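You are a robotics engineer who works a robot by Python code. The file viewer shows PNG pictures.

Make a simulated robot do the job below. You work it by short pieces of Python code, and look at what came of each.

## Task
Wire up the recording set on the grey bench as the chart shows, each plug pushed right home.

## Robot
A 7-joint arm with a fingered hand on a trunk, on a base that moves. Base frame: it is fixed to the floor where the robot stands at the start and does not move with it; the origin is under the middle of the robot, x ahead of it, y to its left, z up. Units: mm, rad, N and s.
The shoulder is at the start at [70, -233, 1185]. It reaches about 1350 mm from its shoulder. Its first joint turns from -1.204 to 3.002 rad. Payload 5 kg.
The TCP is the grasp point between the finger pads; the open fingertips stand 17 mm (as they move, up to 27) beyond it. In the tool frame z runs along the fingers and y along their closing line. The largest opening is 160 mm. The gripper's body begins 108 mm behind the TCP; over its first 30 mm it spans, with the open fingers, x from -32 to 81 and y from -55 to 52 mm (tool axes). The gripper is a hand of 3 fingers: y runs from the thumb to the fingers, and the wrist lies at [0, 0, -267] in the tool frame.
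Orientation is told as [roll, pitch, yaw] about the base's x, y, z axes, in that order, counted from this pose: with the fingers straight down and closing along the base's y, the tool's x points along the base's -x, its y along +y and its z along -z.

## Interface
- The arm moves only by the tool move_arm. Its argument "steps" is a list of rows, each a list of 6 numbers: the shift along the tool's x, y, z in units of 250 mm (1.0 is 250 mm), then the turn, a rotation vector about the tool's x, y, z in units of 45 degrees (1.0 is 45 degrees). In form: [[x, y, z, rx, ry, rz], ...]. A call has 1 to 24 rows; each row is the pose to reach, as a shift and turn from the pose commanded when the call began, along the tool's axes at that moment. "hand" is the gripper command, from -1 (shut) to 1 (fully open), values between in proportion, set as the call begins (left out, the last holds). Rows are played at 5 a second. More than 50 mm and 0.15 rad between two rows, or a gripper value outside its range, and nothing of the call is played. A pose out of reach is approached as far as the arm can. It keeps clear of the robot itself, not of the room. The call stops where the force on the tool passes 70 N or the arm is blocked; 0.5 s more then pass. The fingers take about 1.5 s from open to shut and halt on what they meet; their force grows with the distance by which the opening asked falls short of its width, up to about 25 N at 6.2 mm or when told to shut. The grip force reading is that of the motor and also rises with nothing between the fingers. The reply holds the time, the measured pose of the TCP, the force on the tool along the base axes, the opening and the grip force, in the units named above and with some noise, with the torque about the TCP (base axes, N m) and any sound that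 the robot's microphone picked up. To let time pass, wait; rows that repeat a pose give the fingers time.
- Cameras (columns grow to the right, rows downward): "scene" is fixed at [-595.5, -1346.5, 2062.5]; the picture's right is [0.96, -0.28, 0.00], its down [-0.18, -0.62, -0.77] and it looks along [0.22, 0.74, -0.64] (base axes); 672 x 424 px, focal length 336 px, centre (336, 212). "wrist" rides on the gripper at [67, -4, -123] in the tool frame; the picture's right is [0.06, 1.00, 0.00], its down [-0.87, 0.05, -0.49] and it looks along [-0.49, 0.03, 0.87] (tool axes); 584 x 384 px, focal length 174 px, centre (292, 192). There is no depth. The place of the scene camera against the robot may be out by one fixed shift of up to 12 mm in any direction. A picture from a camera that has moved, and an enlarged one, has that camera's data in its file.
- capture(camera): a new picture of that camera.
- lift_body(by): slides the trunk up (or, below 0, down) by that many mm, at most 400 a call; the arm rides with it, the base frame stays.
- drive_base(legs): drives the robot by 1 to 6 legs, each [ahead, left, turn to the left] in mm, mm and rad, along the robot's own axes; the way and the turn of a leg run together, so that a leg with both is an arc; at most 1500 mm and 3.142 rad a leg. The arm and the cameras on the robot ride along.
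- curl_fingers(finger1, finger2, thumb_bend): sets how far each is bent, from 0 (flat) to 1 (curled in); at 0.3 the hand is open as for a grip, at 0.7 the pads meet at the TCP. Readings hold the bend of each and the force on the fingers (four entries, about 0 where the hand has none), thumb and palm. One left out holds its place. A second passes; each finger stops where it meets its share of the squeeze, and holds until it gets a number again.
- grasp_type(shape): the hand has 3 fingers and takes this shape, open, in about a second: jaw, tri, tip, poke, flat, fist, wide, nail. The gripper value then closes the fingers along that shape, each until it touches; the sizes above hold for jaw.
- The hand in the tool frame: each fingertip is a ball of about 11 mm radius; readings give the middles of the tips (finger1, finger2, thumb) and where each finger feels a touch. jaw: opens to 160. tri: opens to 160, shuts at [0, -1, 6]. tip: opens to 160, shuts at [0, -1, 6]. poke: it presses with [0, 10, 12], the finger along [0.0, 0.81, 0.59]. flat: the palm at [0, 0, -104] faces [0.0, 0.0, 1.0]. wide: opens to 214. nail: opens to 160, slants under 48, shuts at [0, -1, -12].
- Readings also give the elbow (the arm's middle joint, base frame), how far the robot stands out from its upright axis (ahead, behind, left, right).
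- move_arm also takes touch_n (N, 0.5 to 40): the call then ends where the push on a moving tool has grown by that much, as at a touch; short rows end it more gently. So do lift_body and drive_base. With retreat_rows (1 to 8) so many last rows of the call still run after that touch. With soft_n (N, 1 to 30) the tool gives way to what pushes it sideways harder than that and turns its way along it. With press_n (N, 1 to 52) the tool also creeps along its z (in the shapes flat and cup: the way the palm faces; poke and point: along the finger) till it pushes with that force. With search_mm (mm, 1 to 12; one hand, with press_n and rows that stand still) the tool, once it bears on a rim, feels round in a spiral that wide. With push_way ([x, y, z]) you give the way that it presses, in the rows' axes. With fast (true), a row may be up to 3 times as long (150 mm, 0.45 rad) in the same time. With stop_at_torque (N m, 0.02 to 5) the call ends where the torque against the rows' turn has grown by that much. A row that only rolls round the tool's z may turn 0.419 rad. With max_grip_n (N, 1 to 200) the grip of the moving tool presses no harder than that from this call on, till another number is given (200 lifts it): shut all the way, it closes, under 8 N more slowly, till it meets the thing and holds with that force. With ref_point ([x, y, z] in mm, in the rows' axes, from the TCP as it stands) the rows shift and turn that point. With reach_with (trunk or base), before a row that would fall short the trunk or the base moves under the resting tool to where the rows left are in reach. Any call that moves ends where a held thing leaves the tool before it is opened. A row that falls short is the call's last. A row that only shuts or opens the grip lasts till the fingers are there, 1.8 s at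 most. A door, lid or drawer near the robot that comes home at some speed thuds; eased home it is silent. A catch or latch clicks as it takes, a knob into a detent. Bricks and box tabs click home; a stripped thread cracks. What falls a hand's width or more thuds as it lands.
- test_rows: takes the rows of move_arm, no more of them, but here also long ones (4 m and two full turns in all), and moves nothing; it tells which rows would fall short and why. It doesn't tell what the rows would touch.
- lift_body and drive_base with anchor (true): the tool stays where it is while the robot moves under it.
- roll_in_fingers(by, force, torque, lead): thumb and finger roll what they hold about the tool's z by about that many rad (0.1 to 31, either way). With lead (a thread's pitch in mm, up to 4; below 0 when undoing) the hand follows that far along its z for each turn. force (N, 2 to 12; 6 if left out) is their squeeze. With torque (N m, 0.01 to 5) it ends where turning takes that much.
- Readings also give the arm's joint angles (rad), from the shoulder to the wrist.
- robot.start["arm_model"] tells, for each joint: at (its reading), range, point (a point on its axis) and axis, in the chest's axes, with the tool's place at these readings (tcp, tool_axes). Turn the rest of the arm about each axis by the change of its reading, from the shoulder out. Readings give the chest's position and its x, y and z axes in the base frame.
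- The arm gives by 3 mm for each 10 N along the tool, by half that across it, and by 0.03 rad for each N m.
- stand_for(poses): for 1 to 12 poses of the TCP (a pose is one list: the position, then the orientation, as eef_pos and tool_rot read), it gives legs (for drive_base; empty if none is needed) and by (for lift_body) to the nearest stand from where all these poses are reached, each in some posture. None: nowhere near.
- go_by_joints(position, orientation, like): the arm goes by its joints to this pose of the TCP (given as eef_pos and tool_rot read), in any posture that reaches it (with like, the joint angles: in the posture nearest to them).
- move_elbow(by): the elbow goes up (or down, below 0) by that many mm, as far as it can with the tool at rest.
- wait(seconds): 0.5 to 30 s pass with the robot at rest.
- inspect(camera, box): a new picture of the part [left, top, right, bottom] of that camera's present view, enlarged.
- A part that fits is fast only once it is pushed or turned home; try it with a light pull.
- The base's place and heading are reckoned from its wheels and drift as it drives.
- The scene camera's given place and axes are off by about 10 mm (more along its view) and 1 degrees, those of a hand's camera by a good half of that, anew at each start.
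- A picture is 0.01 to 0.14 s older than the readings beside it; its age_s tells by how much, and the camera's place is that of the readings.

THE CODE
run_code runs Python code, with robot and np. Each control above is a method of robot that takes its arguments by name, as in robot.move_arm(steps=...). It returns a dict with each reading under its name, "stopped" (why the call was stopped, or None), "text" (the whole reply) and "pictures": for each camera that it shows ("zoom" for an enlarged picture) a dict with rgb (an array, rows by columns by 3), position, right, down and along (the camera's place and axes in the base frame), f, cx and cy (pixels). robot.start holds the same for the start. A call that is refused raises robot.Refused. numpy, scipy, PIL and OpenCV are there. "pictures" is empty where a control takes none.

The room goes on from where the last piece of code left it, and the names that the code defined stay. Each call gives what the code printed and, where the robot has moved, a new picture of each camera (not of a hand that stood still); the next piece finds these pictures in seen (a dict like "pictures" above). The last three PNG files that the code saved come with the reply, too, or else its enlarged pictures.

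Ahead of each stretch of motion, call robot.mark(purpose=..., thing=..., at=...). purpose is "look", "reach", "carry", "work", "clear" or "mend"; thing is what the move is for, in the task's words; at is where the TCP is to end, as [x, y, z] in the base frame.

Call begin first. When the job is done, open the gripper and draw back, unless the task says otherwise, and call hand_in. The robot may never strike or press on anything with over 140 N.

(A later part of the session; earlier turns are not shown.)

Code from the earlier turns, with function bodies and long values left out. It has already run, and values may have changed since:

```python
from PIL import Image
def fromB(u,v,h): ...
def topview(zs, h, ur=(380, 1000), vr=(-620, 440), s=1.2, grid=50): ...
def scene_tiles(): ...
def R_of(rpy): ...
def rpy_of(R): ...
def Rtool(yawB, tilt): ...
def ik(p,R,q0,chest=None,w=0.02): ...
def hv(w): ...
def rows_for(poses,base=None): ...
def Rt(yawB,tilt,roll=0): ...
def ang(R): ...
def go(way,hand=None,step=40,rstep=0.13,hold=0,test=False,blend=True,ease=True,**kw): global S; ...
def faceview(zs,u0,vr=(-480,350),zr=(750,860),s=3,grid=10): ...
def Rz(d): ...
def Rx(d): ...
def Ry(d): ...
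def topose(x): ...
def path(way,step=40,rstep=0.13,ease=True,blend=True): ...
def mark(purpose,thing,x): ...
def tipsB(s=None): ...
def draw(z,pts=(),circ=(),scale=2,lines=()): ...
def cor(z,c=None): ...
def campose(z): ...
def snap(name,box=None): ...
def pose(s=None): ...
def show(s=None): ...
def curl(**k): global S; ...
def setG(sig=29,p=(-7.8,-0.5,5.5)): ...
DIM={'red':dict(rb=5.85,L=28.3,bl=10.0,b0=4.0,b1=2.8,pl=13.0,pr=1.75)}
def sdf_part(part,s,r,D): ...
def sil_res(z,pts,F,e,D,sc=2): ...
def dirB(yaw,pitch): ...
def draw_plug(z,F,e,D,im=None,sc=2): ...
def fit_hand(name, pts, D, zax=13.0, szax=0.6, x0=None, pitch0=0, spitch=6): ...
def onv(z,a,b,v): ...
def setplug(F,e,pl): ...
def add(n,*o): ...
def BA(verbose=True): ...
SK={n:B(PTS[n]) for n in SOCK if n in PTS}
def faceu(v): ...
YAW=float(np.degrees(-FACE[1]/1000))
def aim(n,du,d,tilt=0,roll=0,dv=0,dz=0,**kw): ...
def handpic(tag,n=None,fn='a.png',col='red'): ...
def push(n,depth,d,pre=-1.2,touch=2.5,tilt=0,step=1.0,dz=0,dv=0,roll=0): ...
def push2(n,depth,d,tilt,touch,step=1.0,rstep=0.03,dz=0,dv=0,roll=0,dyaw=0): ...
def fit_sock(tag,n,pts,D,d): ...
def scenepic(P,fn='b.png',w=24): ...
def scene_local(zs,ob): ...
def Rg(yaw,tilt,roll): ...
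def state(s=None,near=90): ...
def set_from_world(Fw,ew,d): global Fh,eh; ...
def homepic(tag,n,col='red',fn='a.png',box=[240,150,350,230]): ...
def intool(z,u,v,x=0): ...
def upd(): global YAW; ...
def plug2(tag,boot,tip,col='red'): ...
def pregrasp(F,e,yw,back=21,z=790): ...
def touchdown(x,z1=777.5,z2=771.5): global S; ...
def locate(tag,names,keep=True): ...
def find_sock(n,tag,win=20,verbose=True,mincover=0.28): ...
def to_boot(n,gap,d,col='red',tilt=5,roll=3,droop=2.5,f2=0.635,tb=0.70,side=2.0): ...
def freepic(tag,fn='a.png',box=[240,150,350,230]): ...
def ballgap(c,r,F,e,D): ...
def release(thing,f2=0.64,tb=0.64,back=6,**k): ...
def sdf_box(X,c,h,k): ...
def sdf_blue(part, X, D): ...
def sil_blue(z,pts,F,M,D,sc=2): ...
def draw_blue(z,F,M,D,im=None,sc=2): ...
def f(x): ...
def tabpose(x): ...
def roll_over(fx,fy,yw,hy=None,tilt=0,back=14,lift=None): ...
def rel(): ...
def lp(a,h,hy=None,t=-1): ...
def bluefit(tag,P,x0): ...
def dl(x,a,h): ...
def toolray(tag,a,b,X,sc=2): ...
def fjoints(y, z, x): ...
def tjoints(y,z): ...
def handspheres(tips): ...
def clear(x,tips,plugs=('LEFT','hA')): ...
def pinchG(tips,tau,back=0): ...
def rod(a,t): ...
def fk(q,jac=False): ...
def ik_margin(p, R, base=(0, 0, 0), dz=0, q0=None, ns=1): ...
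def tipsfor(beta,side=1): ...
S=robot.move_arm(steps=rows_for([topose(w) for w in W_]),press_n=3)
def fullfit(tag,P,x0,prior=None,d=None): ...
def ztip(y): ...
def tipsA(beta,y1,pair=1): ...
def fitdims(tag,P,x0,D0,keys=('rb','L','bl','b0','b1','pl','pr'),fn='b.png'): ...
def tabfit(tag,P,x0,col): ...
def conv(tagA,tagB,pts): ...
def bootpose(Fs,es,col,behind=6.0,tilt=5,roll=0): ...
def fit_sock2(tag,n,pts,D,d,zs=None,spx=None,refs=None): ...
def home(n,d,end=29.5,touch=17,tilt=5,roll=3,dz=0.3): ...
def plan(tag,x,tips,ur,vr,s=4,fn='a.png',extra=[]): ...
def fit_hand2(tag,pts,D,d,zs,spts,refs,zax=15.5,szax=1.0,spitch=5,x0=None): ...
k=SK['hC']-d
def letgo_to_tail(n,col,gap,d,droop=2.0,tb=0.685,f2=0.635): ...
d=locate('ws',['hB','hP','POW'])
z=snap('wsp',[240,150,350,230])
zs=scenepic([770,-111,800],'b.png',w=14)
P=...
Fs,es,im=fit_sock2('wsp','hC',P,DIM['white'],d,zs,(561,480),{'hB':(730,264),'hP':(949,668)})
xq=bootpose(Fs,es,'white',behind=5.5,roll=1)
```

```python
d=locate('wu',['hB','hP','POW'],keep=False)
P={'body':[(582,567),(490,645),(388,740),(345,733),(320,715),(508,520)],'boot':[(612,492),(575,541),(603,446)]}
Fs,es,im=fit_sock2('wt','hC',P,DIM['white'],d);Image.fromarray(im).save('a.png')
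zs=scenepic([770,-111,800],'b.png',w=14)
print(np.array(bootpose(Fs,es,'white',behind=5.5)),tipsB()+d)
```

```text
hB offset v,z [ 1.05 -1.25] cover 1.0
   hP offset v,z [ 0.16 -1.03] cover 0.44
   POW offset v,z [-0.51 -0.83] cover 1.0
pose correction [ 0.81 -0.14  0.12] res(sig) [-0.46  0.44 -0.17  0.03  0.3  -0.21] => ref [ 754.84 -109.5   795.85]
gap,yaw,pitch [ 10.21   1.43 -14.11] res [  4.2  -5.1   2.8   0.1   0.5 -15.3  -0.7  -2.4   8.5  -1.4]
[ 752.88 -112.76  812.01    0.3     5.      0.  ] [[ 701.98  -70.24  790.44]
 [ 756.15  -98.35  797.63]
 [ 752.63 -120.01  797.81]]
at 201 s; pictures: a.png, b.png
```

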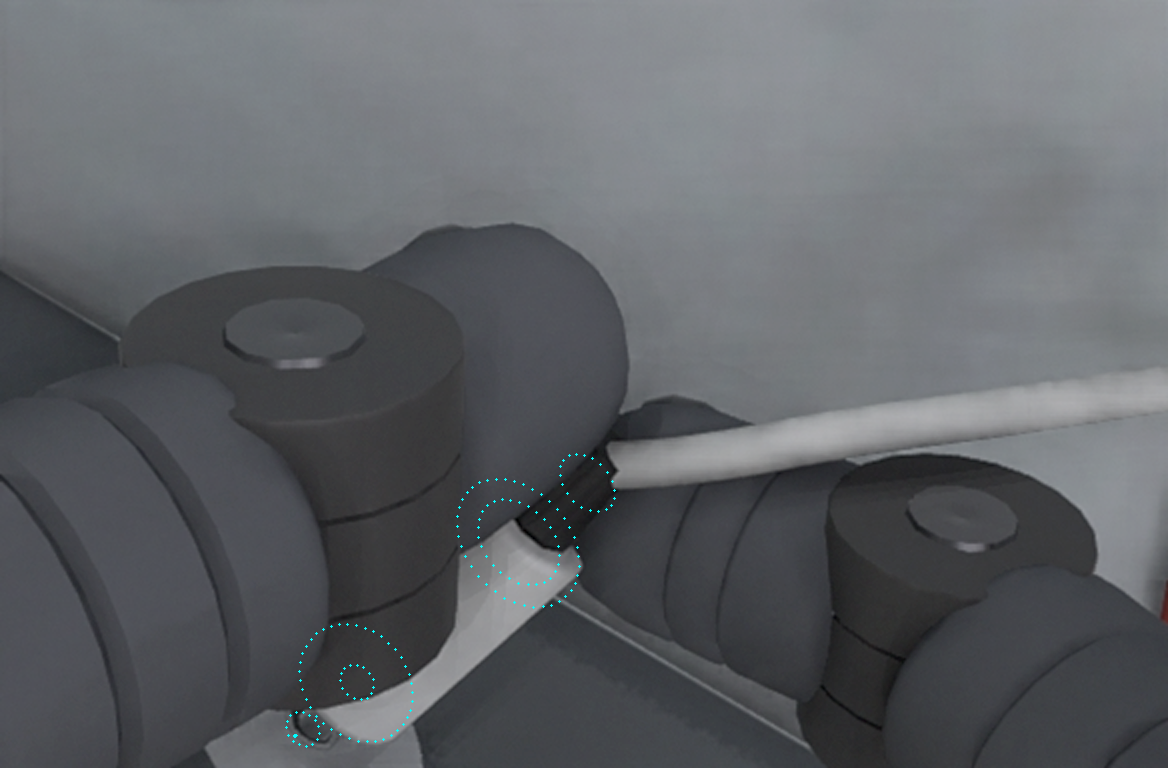

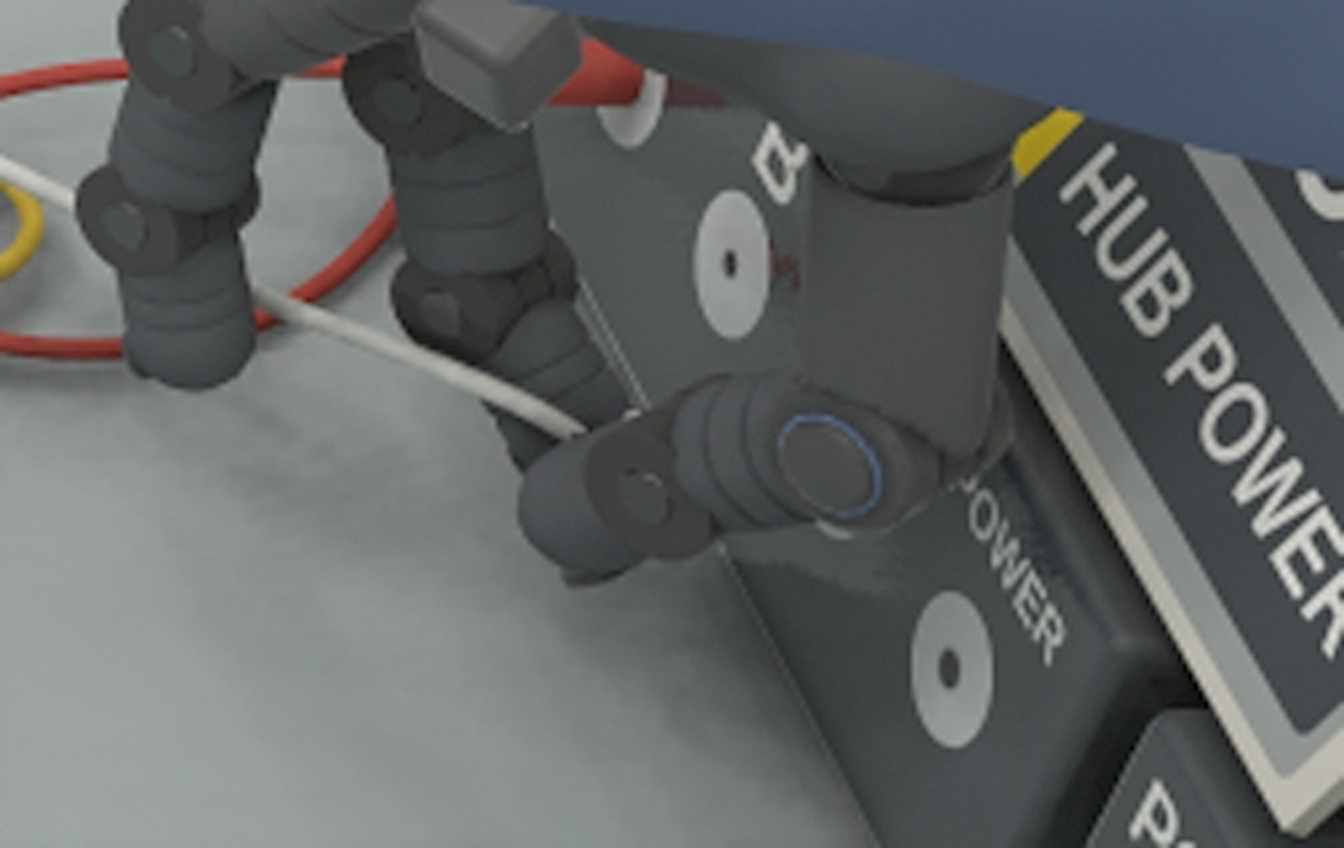

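```python
k=SK['hC']-d;x=state()
go([[x[0]+2,k[1]+0.3,x[2]+1.6,YAW,5,1],[k[0]-30.5,k[1],x[2]+2.2,YAW,5,1]],step=2.5,ease=False,blend=False,touch_n=17)
d=locate('wv',['hB','hP','POW'])
homepic('wvp','hC',col='white',fn='b.png')
```

```text
t 202.6 | state [ 761.59 -112.88  795.59    0.11    5.41    1.39] | F [-10.91   1.45   0.  ] T [-0.01  0.05  0.15] | ff [0.0, 9.3, 0.1, 0.1, 3.9, 0.0] tips [[15.0, 61.1, 6.6], [-14.8, 10.0, 4.3], [-0.2, -6.9, 4.6]] bend [0.45, 0.71, 0.7]
   > touch: [-, [-15.7, 2.8, 1.9], [-7.2, -2.5, 0.9]]
   > heard: snap
   hB offset v,z [ 0.54 -1.67] cover 1.0
   hP offset v,z [-0.68 -1.68] cover 0.5
   POW offset v,z [-2.07 -1.68] cover 0.69
pose correction [1.23 0.72 0.19] res(sig) [-0.16  0.21 -0.25  0.12  0.42  0.45] => ref [ 762.82 -112.16  795.78]
at 203 s; pictures: scene, wrist, b.png
```

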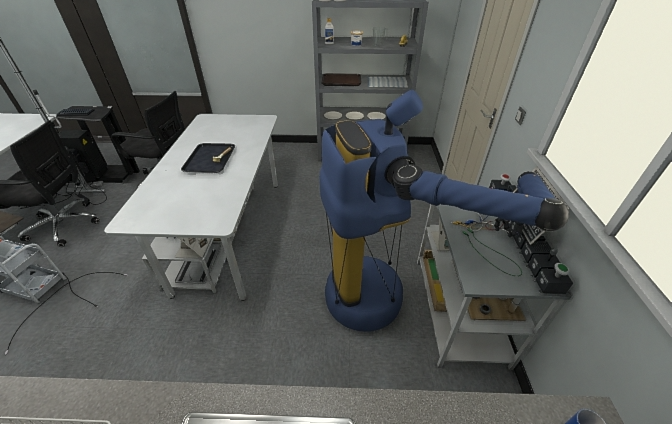

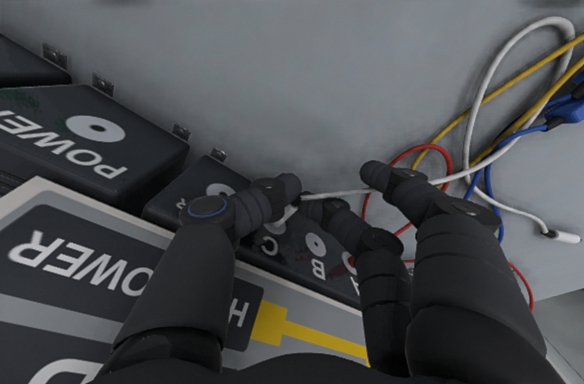

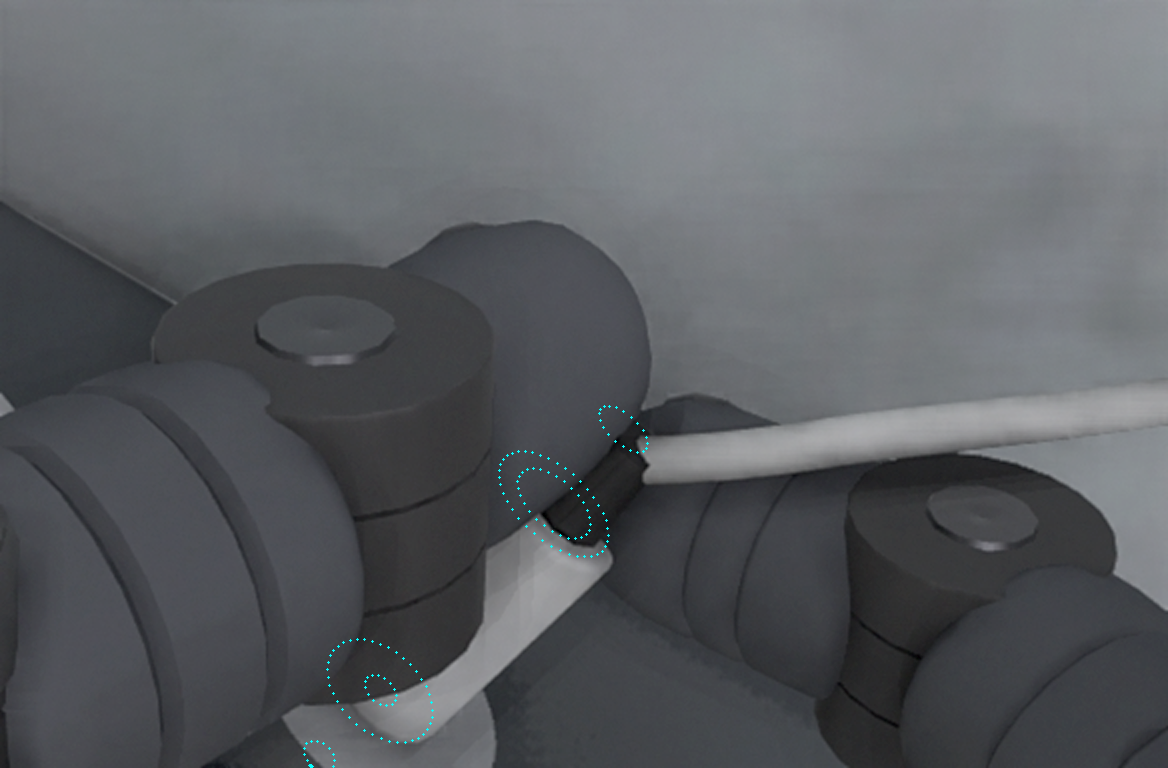

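```python
release('white plug',f2=0.65,tb=0.65,back=7)
z=cor(snap('ww',[520,205,584,262]));Image.fromarray(draw(z)).save('b.png')
d=locate('wx',['hB','hP','POW'],keep=False);homepic('wxp','hC',col='white',fn='a.png')
```

```text
t 203.8 | state [ 757.78 -111.64  796.62    0.19    5.22    1.35] | F [ 3.46  3.88 -4.8 ] T [0.   0.13 0.1 ] | ff [0.0, 9.3, 0.1, 0.1, 3.5, 0.0] tips [[15.0, 61.1, 6.6], [-15.1, 5.8, 2.0], [0.4, -9.8, 4.6]] bend [0.45, 0.73, 0.71]
   > touch: [-, [-14.7, -2.6, -0.3], [-5.9, -5.2, -1.9]]
t 204.9 | state [ 757.61 -111.53  797.76    0.01    5.34    1.46] | F [ 0.16 -0.79 -0.3 ] T [-0.01  0.01 -0.02] | ff [0.0, 0.0, 0.0, 0.1, 0.0, 0.0] tips [[15.0, 61.1, 6.6], [-15.1, 21.6, 6.1], [-0.9, -22.2, 4.9]] bend [0.45, 0.65, 0.65]
   > mean force: [1.0, 0.12, -0.7]
   hB offset v,z [0.71 0.18] cover 1.0
   hP offset v,z [0.67 0.27] cover 0.36
   POW offset v,z [0.51 0.15] cover 1.0
pose correction [ 0.07 -0.59 -0.25] res(sig) [-0.15 -0.08 -0.12 -0.24 -0.    0.07] => ref [ 757.68 -112.12  797.5 ]
at 205 s; pictures: scene, wrist, b.png, a.png
```

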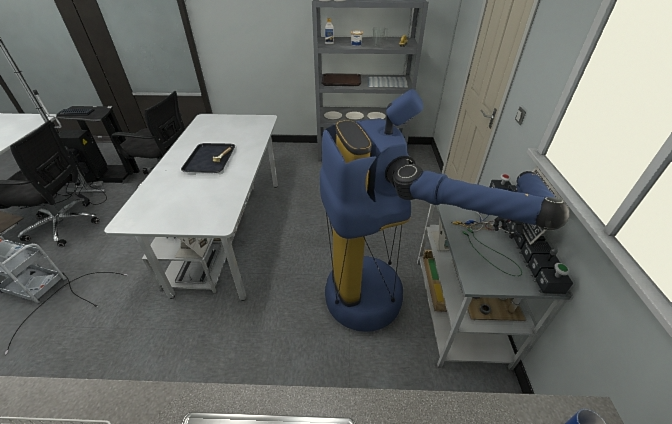

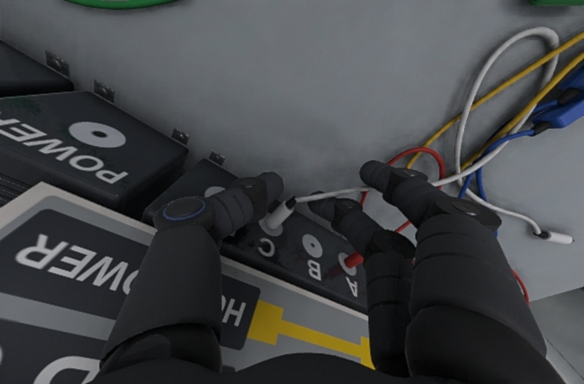

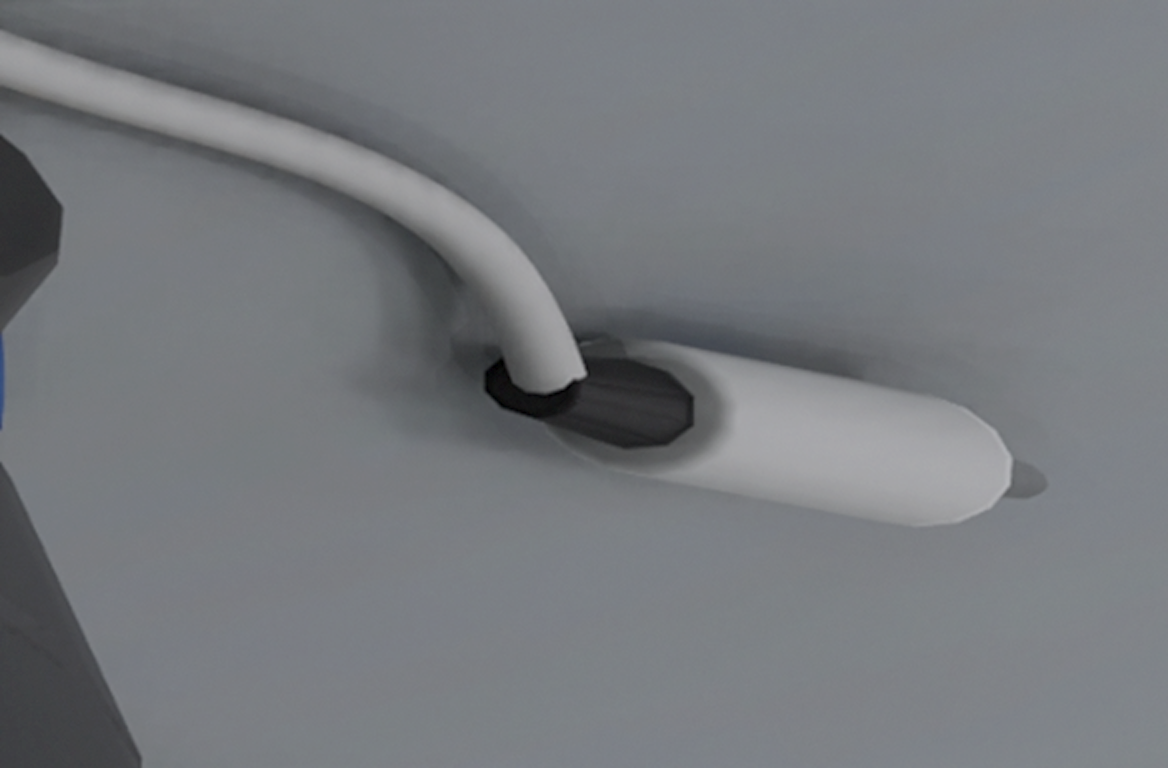

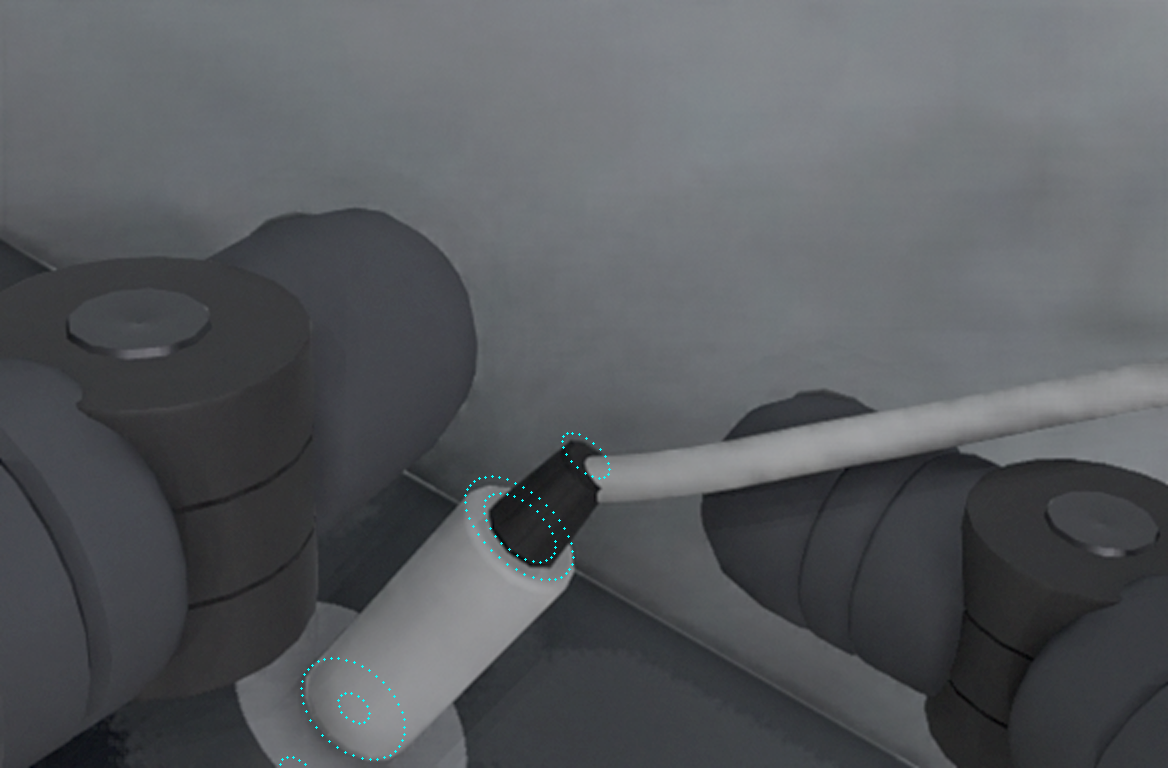

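```python
P={'body':[(640,339),(800,370),(950,401),(1000,432),(1012,470),(985,510),(920,526),(780,500),(630,475)],'pin':[(1047,482),(1025,462),(1020,498)],'boot':[(485,385),(500,362),(505,408)]}
F,e,yw=tabfit('ww',P,[600,305,100],'white')
setG(33,(-7.7,-0.3,5.4));x=state()
xg=pregrasp(F,e,yw,back=22,z=792)
mark('reach','white plug',[*xg[:2],774,*xg[3:]])
go([[x[0]-2,x[1],x[2]+35,x[3],3,0],[715,-60,850,20,0,0],[640,170,840,75,0,0],[xg[0],xg[1]-5,812,yw,0,0],xg],step=42)
z=snap('wy',[240,140,350,220]);Image.fromarray(draw_plug(cor(z),fromB(*F),dirB(yw,0),DIM['white'])).save('a.png')
zs=scenepic([620,-40,762],'b.png',w=44)
```

```text
ww white [631.82 198.21 114.66] res [ 0.16  0.04  0.14  0.29  0.12  0.15  0.23 -0.06  0.18 -0.19 -0.15  0.01
  0.19  0.15  0.03]
t 209.0 | state [641.18 176.77 793.15 114.8   -0.21   0.09] | F [ 0.13 -0.06 -0.2 ] T [-0.01 -0.    0.  ] | ff [0.0, 0.0, 0.1, 0.0, 0.0, 0.1] tips [[15.0, 61.1, 6.6], [-15.1, 21.6, 6.1], [-0.9, -22.2, 4.9]] bend [0.45, 0.65, 0.65]
at 209 s; pictures: scene, wrist, a.png, b.png
```

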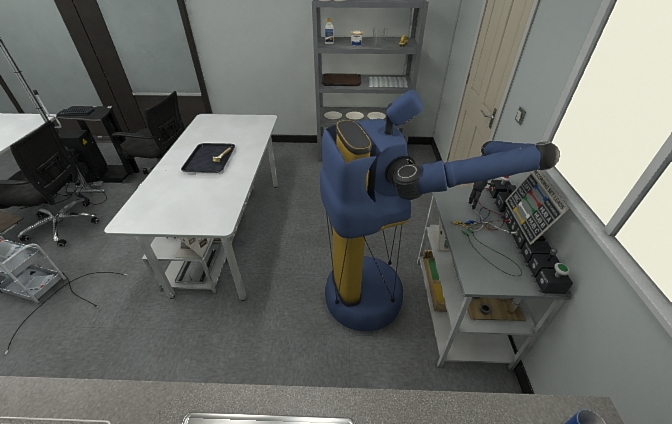

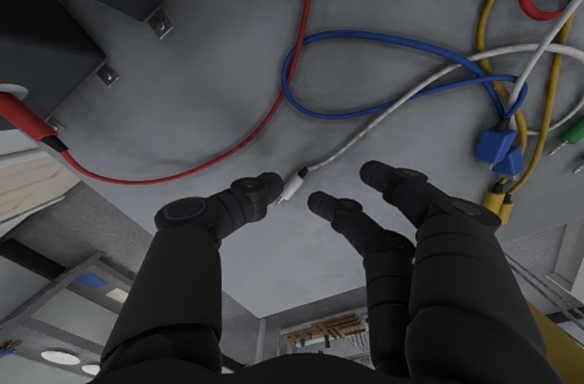

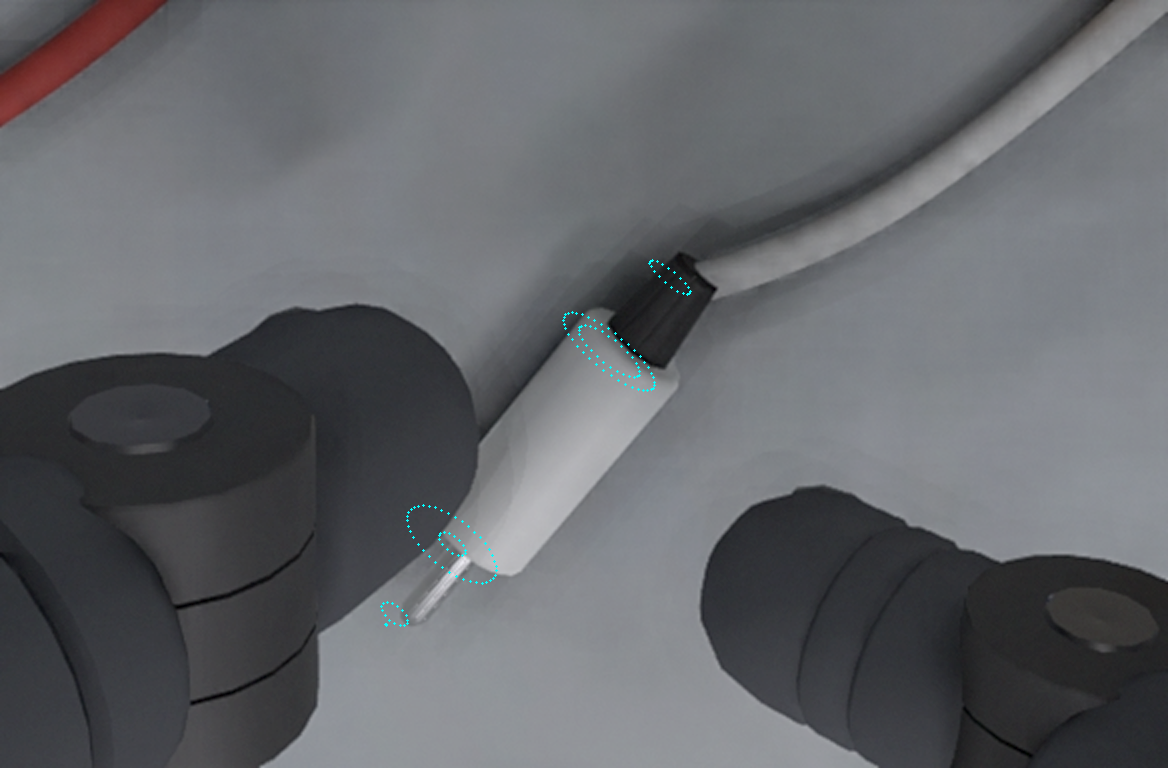

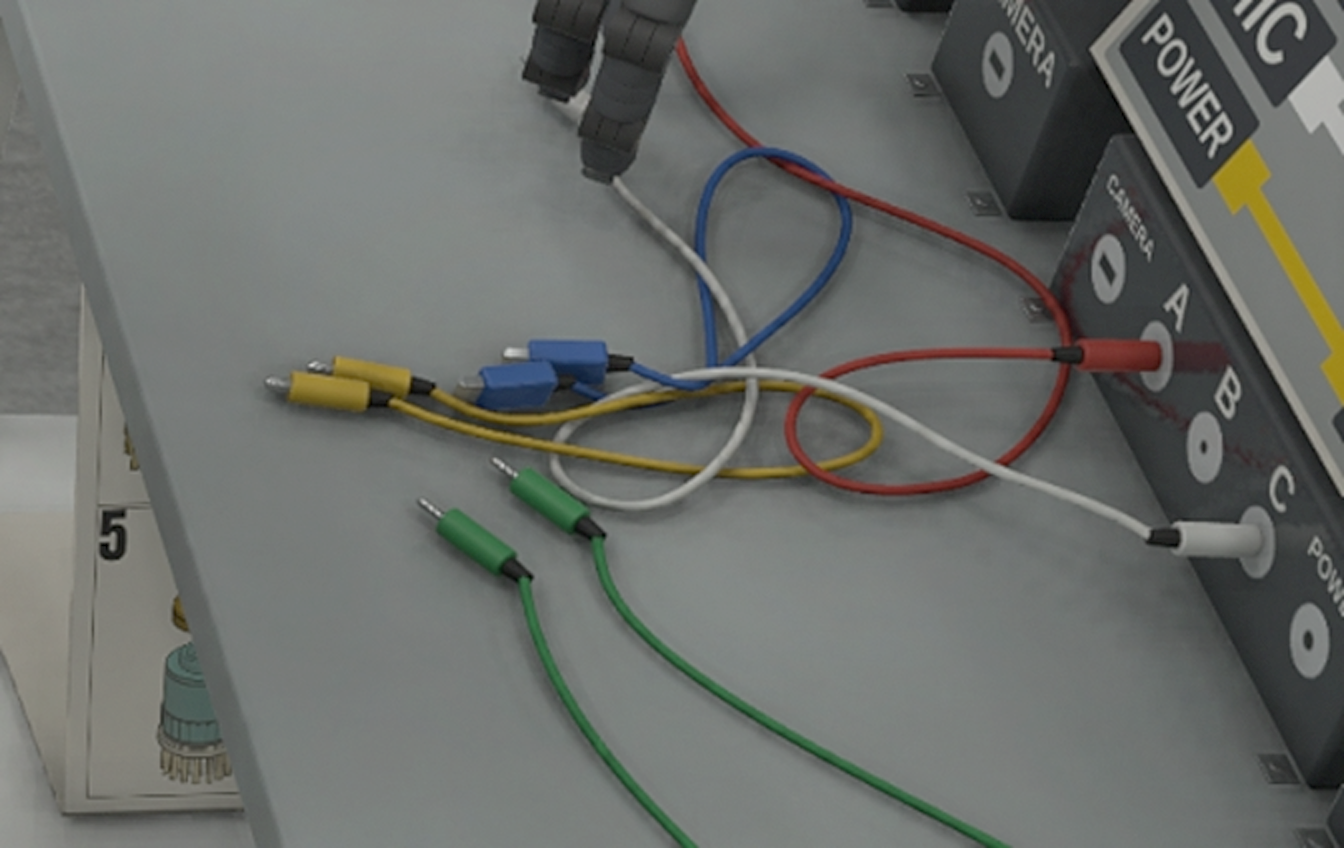

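```python
def down(xg,z1=777.5,z2=771.0):
    touchdown(xg,z1,z2)
    if 'touch:' not in S['text'] and state()[2]>772.3:
        b=list(xg);b[2]=z2;go([b],step=0.9,ease=False,touch_n=2)
P={'body':[(592,309),(535,373),(482,437),(677,390),(600,478),(517,572),(498,574),(470,562)],'pin':[(400,612),(412,627),(428,618),(465,567)],'boot':[(682,252),(640,290),(717,290),(690,330)]}
F,e,yw=tabfit('wy',P,[*F[:2],yw],'white')
xg=pregrasp(F,e,yw,back=22.5)
down(xg)
curl(finger2=0.73,thumb_bend=0.73)
x=state();mark('carry','white plug to MIC',[SK['MIC'][0]-8,SK['MIC'][1],801,0,0,0])
go([[x[0],x[1],x[2]+24,x[3],0,0]],step=8)
z=snap('wz',[240,150,350,230]);Image.fromarray(draw(z)).save('a.png')
```

```text
wy white [631.32 195.74 114.06] res [ 0.22  0.29  0.36  0.36  0.29  0.24  0.1   0.07 -0.04  0.42  0.12 -0.4
  0.33 -0.01  0.12 -0.01]
t 211.4 | state [640.96 175.33 771.8  113.93  -0.18  -0.28] | F [0.48 0.47 2.2 ] T [ 0.06  0.01 -0.01] | ff [0.1, 0.0, 0.1, 0.0, 1.8, 0.0] tips [[15.0, 61.1, 6.6], [-15.1, 21.6, 6.1], [-0.9, -22.2, 4.9]] bend [0.45, 0.65, 0.65]
   > touch: [-, -, [-4.2, -25.0, 19.7]]
   > stopped in row 5: the force on the tool changed by as much as was asked; the commanded pose now lies on the row's line, as far along as the tool got
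t 212.5 | state [640.79 175.2  771.5  113.94  -0.21  -0.24] | F [0.57 0.19 0.5 ] T [-0.   -0.02  0.02] | ff [0.0, 8.5, 0.1, 0.0, 8.5, 0.1] tips [[15.0, 61.1, 6.6], [-14.8, 6.7, 3.6], [-0.2, -7.8, 3.7]] bend [0.45, 0.72, 0.72]
   > mean force: [0.12, -0.38, 1.09]
   > touch: [-, [-9.6, 4.1, 14.3], [-4.0, -2.5, 8.3]]
t 213.9 | state [640.19 173.77 798.71 113.9   -0.03   0.18] | F [ 0.44 -0.06 -0.4 ] T [-0.01  0.01  0.01] | ff [0.1, 9.3, 0.1, 0.1, 9.0, 0.0] tips [[15.0, 61.1, 6.6], [-14.8, 6.7, 3.6], [-0.2, -7.8, 3.7]] bend [0.45, 0.72, 0.72]
   > touch: [-, [-9.6, 2.9, 14.8], [-4.4, -4.5, 7.9]]
at 214 s; pictures: scene, wrist, a.png
```

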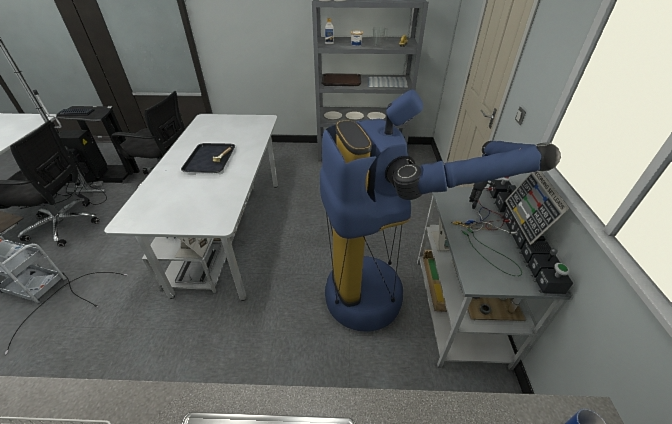

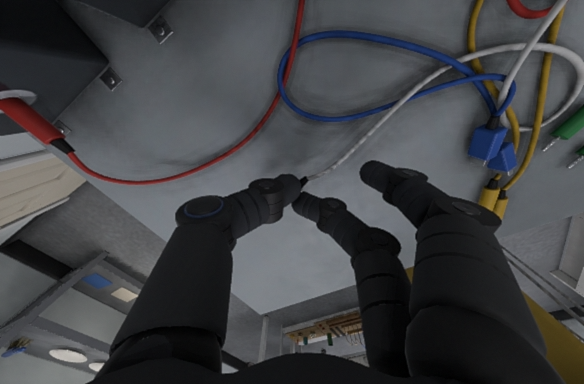

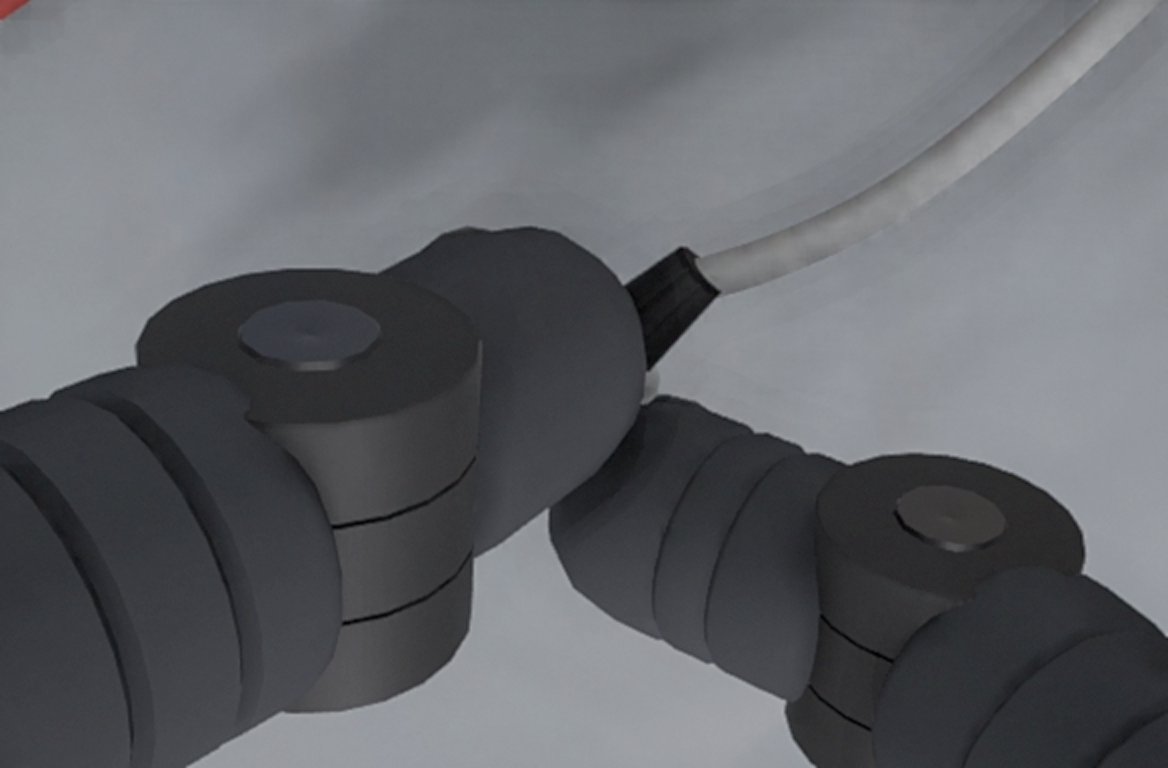

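```python
z=snap('wz2',[290,168,320,196]);Image.fromarray(draw(z)).save('a.png')
zs=scenepic([632,190,790],'b.png',w=12)
```

```text
at 214 s; pictures: a.png, b.png
```

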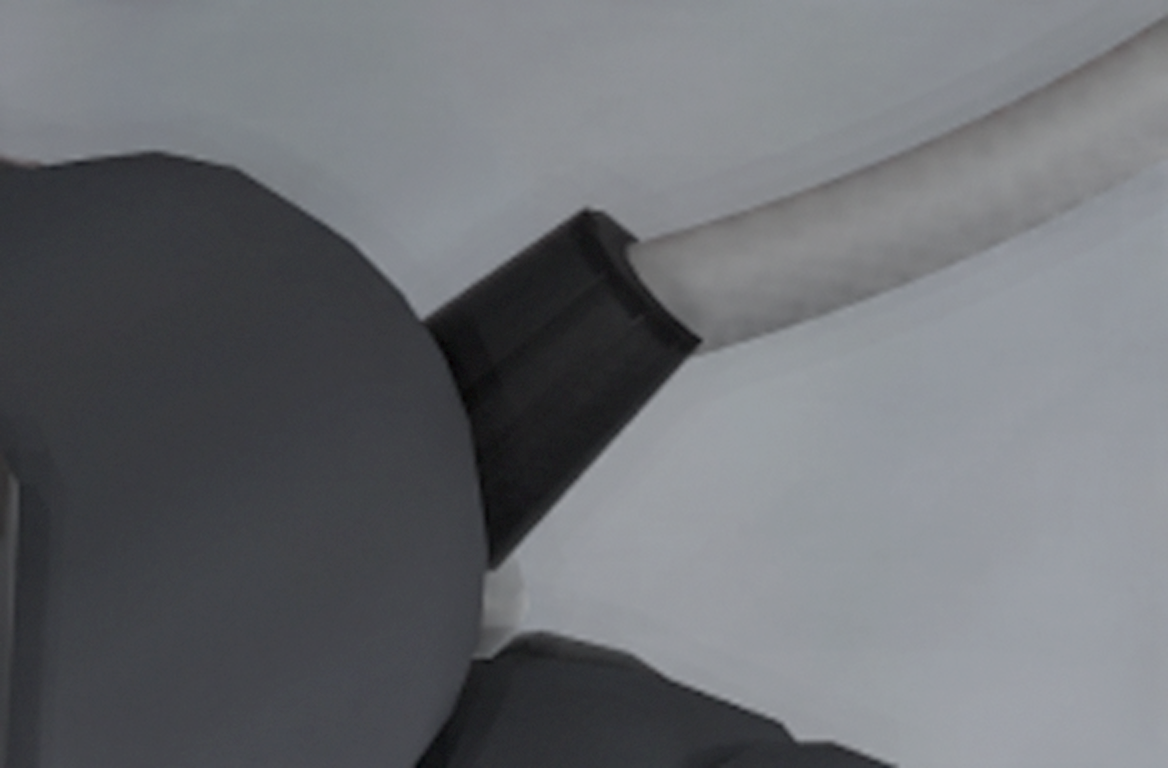

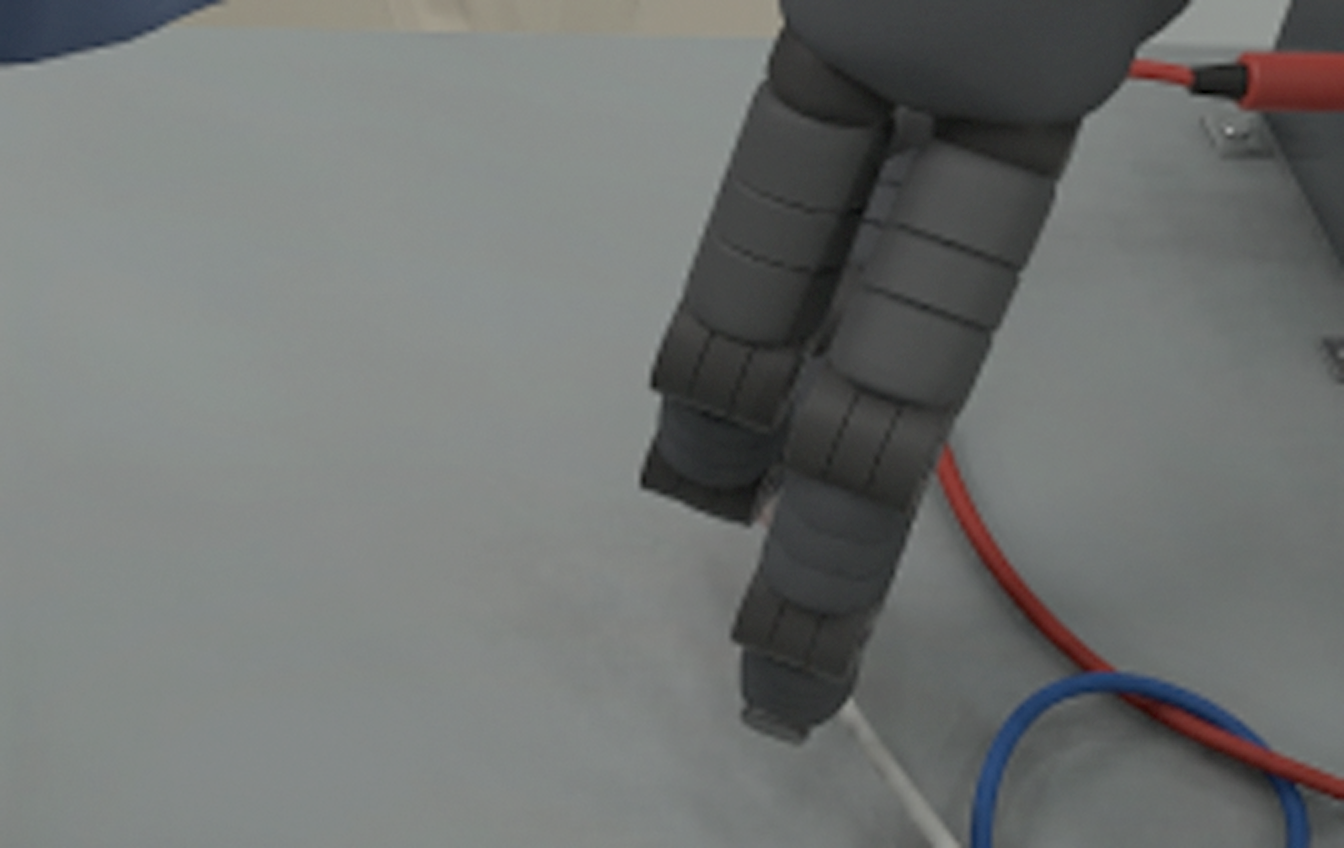

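```python
P={'boot':[(428,320),(505,264),(585,209),(615,222),(699,341),(600,449),(497,564)],'body':[(526,600),(519,570),(518,635)]}
Fh,eh,im=fit_hand('wz2',P,DIM['white'],zax=15.0,szax=0.3,pitch0=0.5,spitch=1,x0=[-25,-15,15,41,0]);Image.fromarray(im).save('a.png')
setplug(Fh,eh,DIM['white']['pl']);x=state();print(x)
k=SK['MIC']
go([[x[0]+12,x[1]-20,840,x[3]-8,0,0],[690,60,890,70,0,0],[705,-170,885,25,0,0],[735,k[1]+5,830,YAW,0,0],[k[0]-22,k[1],k[2]+2,YAW,0,0],[k[0]-9,k[1],k[2],YAW,0,0]],step=40,hold=2)
d=locate('m1',['hP','POW','MIC','RIGHT'])
z=snap('m1p',[290,168,320,196]);p,R=z['pose'];Image.fromarray(draw_plug(cor(z),p+R@Fh,R@eh,DIM['white'])).save('a.png')
zs=scenepic([775,k[1],800],'b.png',w=14)
```

```text
front [-24.49 -16.32  14.57] skew,pitch [41.85  0.82] sd [0.36 0.28 0.43 0.74 0.93] tip [-34.24 -25.06  14.39] res [ 0.07  0.18  0.2   0.07  0.22  0.1   0.03 -0.05 -0.16  0.24]
finger2 behind front 22.414738753665045 thumb 23.616324961155758 axis dist [np.float64(15.549636871402537), np.float64(14.930034348382753)]
G tip [-34.24 -25.06  14.39] skew 41.85286130704133 pitch 0.820516272105739
[631.45 208.99 789.68 105.05   0.76   0.17]
t 218.2 | state [ 788.03 -343.12  799.19    0.21    0.04    0.2 ] | F [0.09 0.03 0.  ] T [-0.    0.04  0.01] | ff [0.1, 9.7, 0.0, 0.1, 9.4, 0.0] tips [[15.0, 61.1, 6.6], [-14.8, 6.7, 3.6], [-0.2, -7.8, 3.7]] bend [0.45, 0.72, 0.72]
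   > mean force: [0.4, 0.4, -0.59]
   > touch: [-, [-8.6, 3.4, 14.4], [-5.0, -4.2, 8.2]]
   POW offset v,z [-0.36  0.31] cover 0.78
   MIC offset v,z [0.21 0.05] cover 0.33
   RIGHT offset v,z [-2.35 -0.28] cover 1.0
pose correction [ 0.98  1.45 -1.41] res(sig) [ 0.61 -0.16 -1.99 -1.52  0.97  1.49] => ref [ 789.01 -341.67  797.78]
at 218 s; pictures: scene, wrist, a.png, b.png
```

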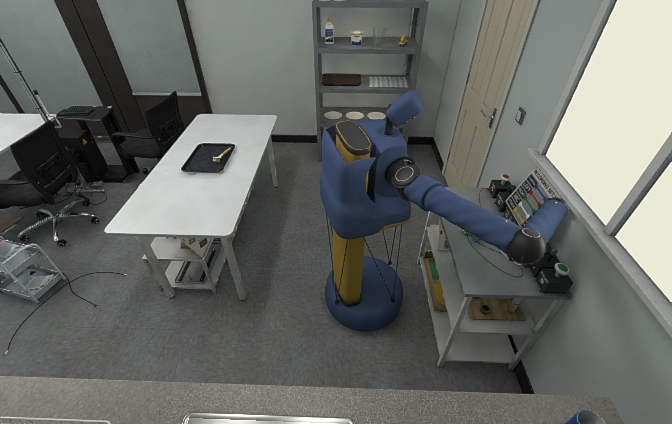

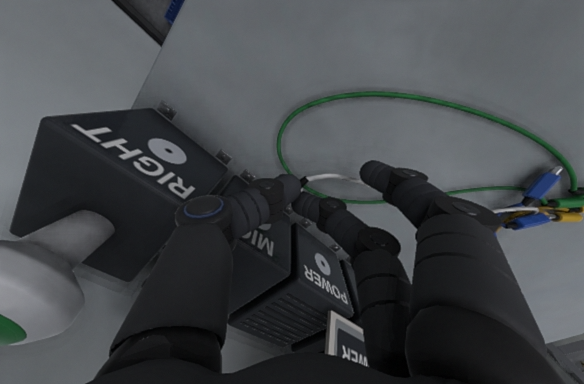

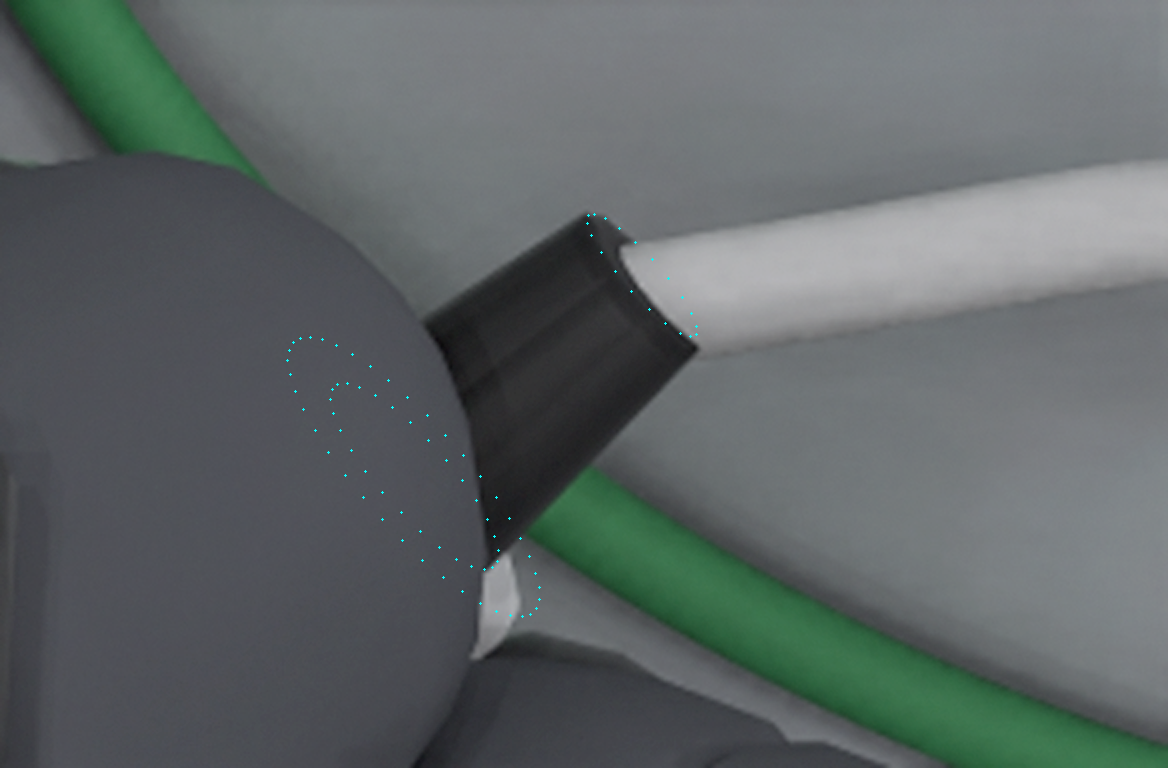

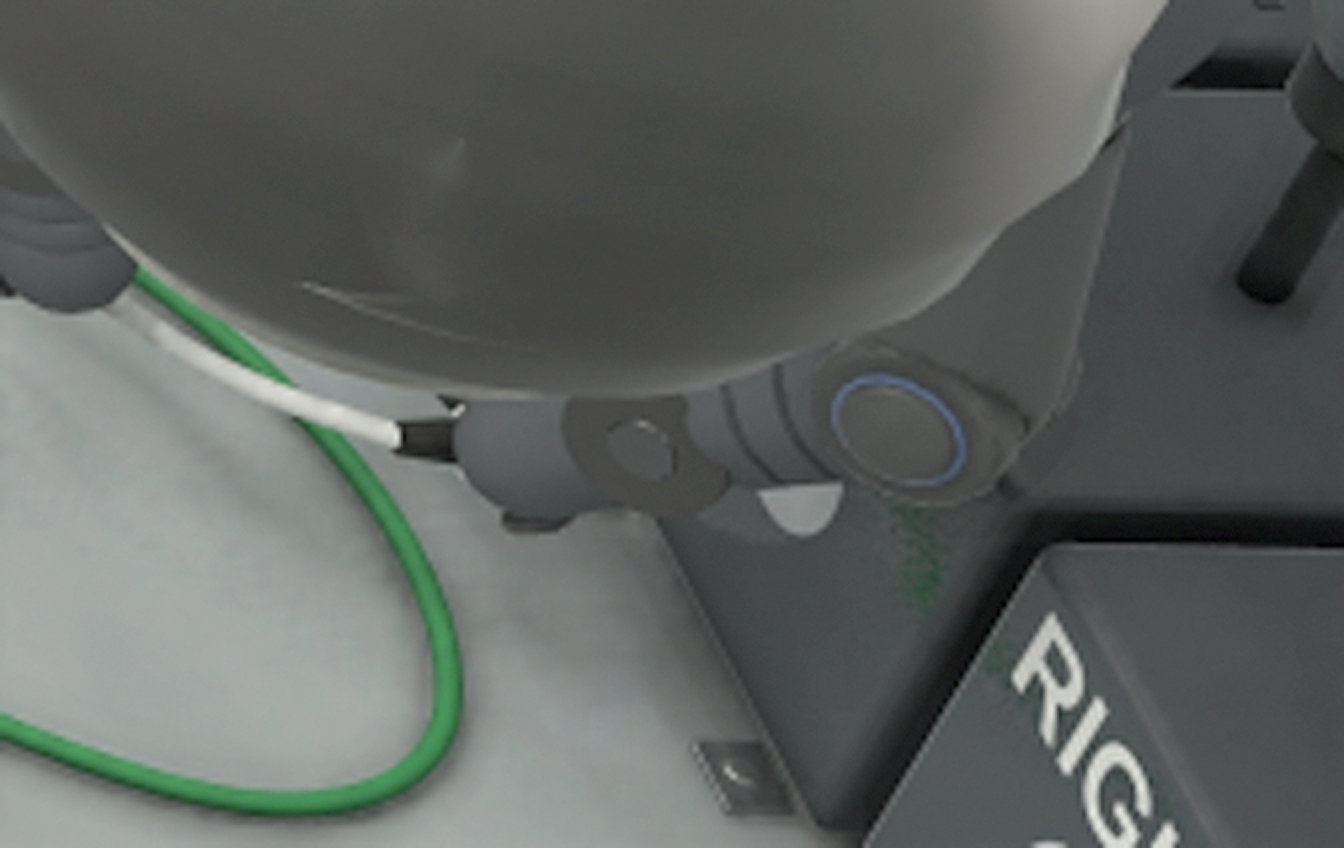

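```python
CAL,PTS,FACE,DV=BA(verbose=False);SK0={k:v.copy() for k,v in SK.items()};upd();print(CAL,{k:(SK[k]-SK0[k]).round(2) for k in SK},YAW)
d=locate('m2',['POW','MIC','RIGHT'],keep=False)
P={'boot':[(428,320),(505,266),(588,212),(615,225),(696,349),(600,455),(497,563)],'body':[(522,600),(513,560),(512,635),(478,658)]}
Fh,eh,im=fit_hand('m1p',P,DIM['white'],zax=15.0,szax=0.3,pitch0=0.5,spitch=1,x0=[-25,-15,15,41,0]);Image.fromarray(im).save('a.png')
setplug(Fh,eh,DIM['white']['pl']);print(state()[:3]+d,SK['MIC'])
aim('MIC',-3,d,step=3,hold=1)
d=locate('m3',['POW','MIC','RIGHT'])
```

```text
[-2.05  0.12 -0.01  1.17 -9.59  5.  ] {'LEFT': array([0.07, 0.02, 0.03]), 'CAM': array([ 0.04, -0.06,  0.04]), 'hCAM': array([ 0.03, -0.03,  0.04]), 'hA': array([ 0.02, -0.05,  0.03]), 'hB': array([-0.01, -0.07,  0.  ]), 'hC': array([ 0.01, -0.08,  0.03]), 'hP': array([ 0.  , -0.1 ,  0.04]), 'POW': array([-0.01, -0.17,  0.03]), 'MIC': array([-0.04, -0.19,  0.04]), 'RIGHT': array([-0.09, -2.33,  0.  ])} 0.28738350529902296
   POW offset v,z [-0.28  0.42] cover 0.78
   MIC offset v,z [0.34 0.18] cover 0.31
   RIGHT offset v,z [-0.01 -0.04] cover 1.0
pose correction [-0.01 -0.08 -0.12] res(sig) [ 0.46 -0.23 -0.46 -0.41 -0.08  0.4 ] => ref [ 788.02 -343.2   799.08]
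front [-24.24 -16.7   14.68] skew,pitch [42.69  0.52] sd [0.37 0.28 0.45 0.82 0.99] tip [-33.87 -25.58  14.56] res [ 0.1   0.2   0.2   0.04  0.2   0.18  0.04 -0.07 -0.13  0.16  0.03]
finger2 behind front 22.707195600109028 thumb 23.607326806358756 axis dist [np.float64(15.617977722982394), np.float64(14.850774500553728)]
G tip [-33.87 -25.58  14.56] skew 42.692152210141884 pitch 0.5244146861931803
[ 788.09 -343.83  798.9 ] [ 796.82 -344.87  801.24]
t 219.3 | state [ 795.63 -345.23  799.69    0.29   -0.19    0.05] | F [-0.6  -0.09  0.2 ] T [-0.01  0.02  0.  ] | ff [0.0, 9.8, 0.1, 0.1, 9.5, 0.1] tips [[15.0, 61.1, 6.6], [-14.8, 6.7, 3.6], [-0.2, -7.8, 3.7]] bend [0.45, 0.72, 0.72]
   > touch: [-, [-9.2, 2.4, 14.1], [-4.4, -2.9, 8.2]]
   POW offset v,z [-1.07  0.24] cover 0.92
   RIGHT offset v,z [0.55 0.27] cover 1.0
pose correction [-0.59 -0.2   0.7 ] res(sig) [ 0.44  0.31 -0.21 -0.3 ] => ref [ 795.04 -345.44  800.4 ]
at 219 s; pictures: scene, wrist, a.png
```

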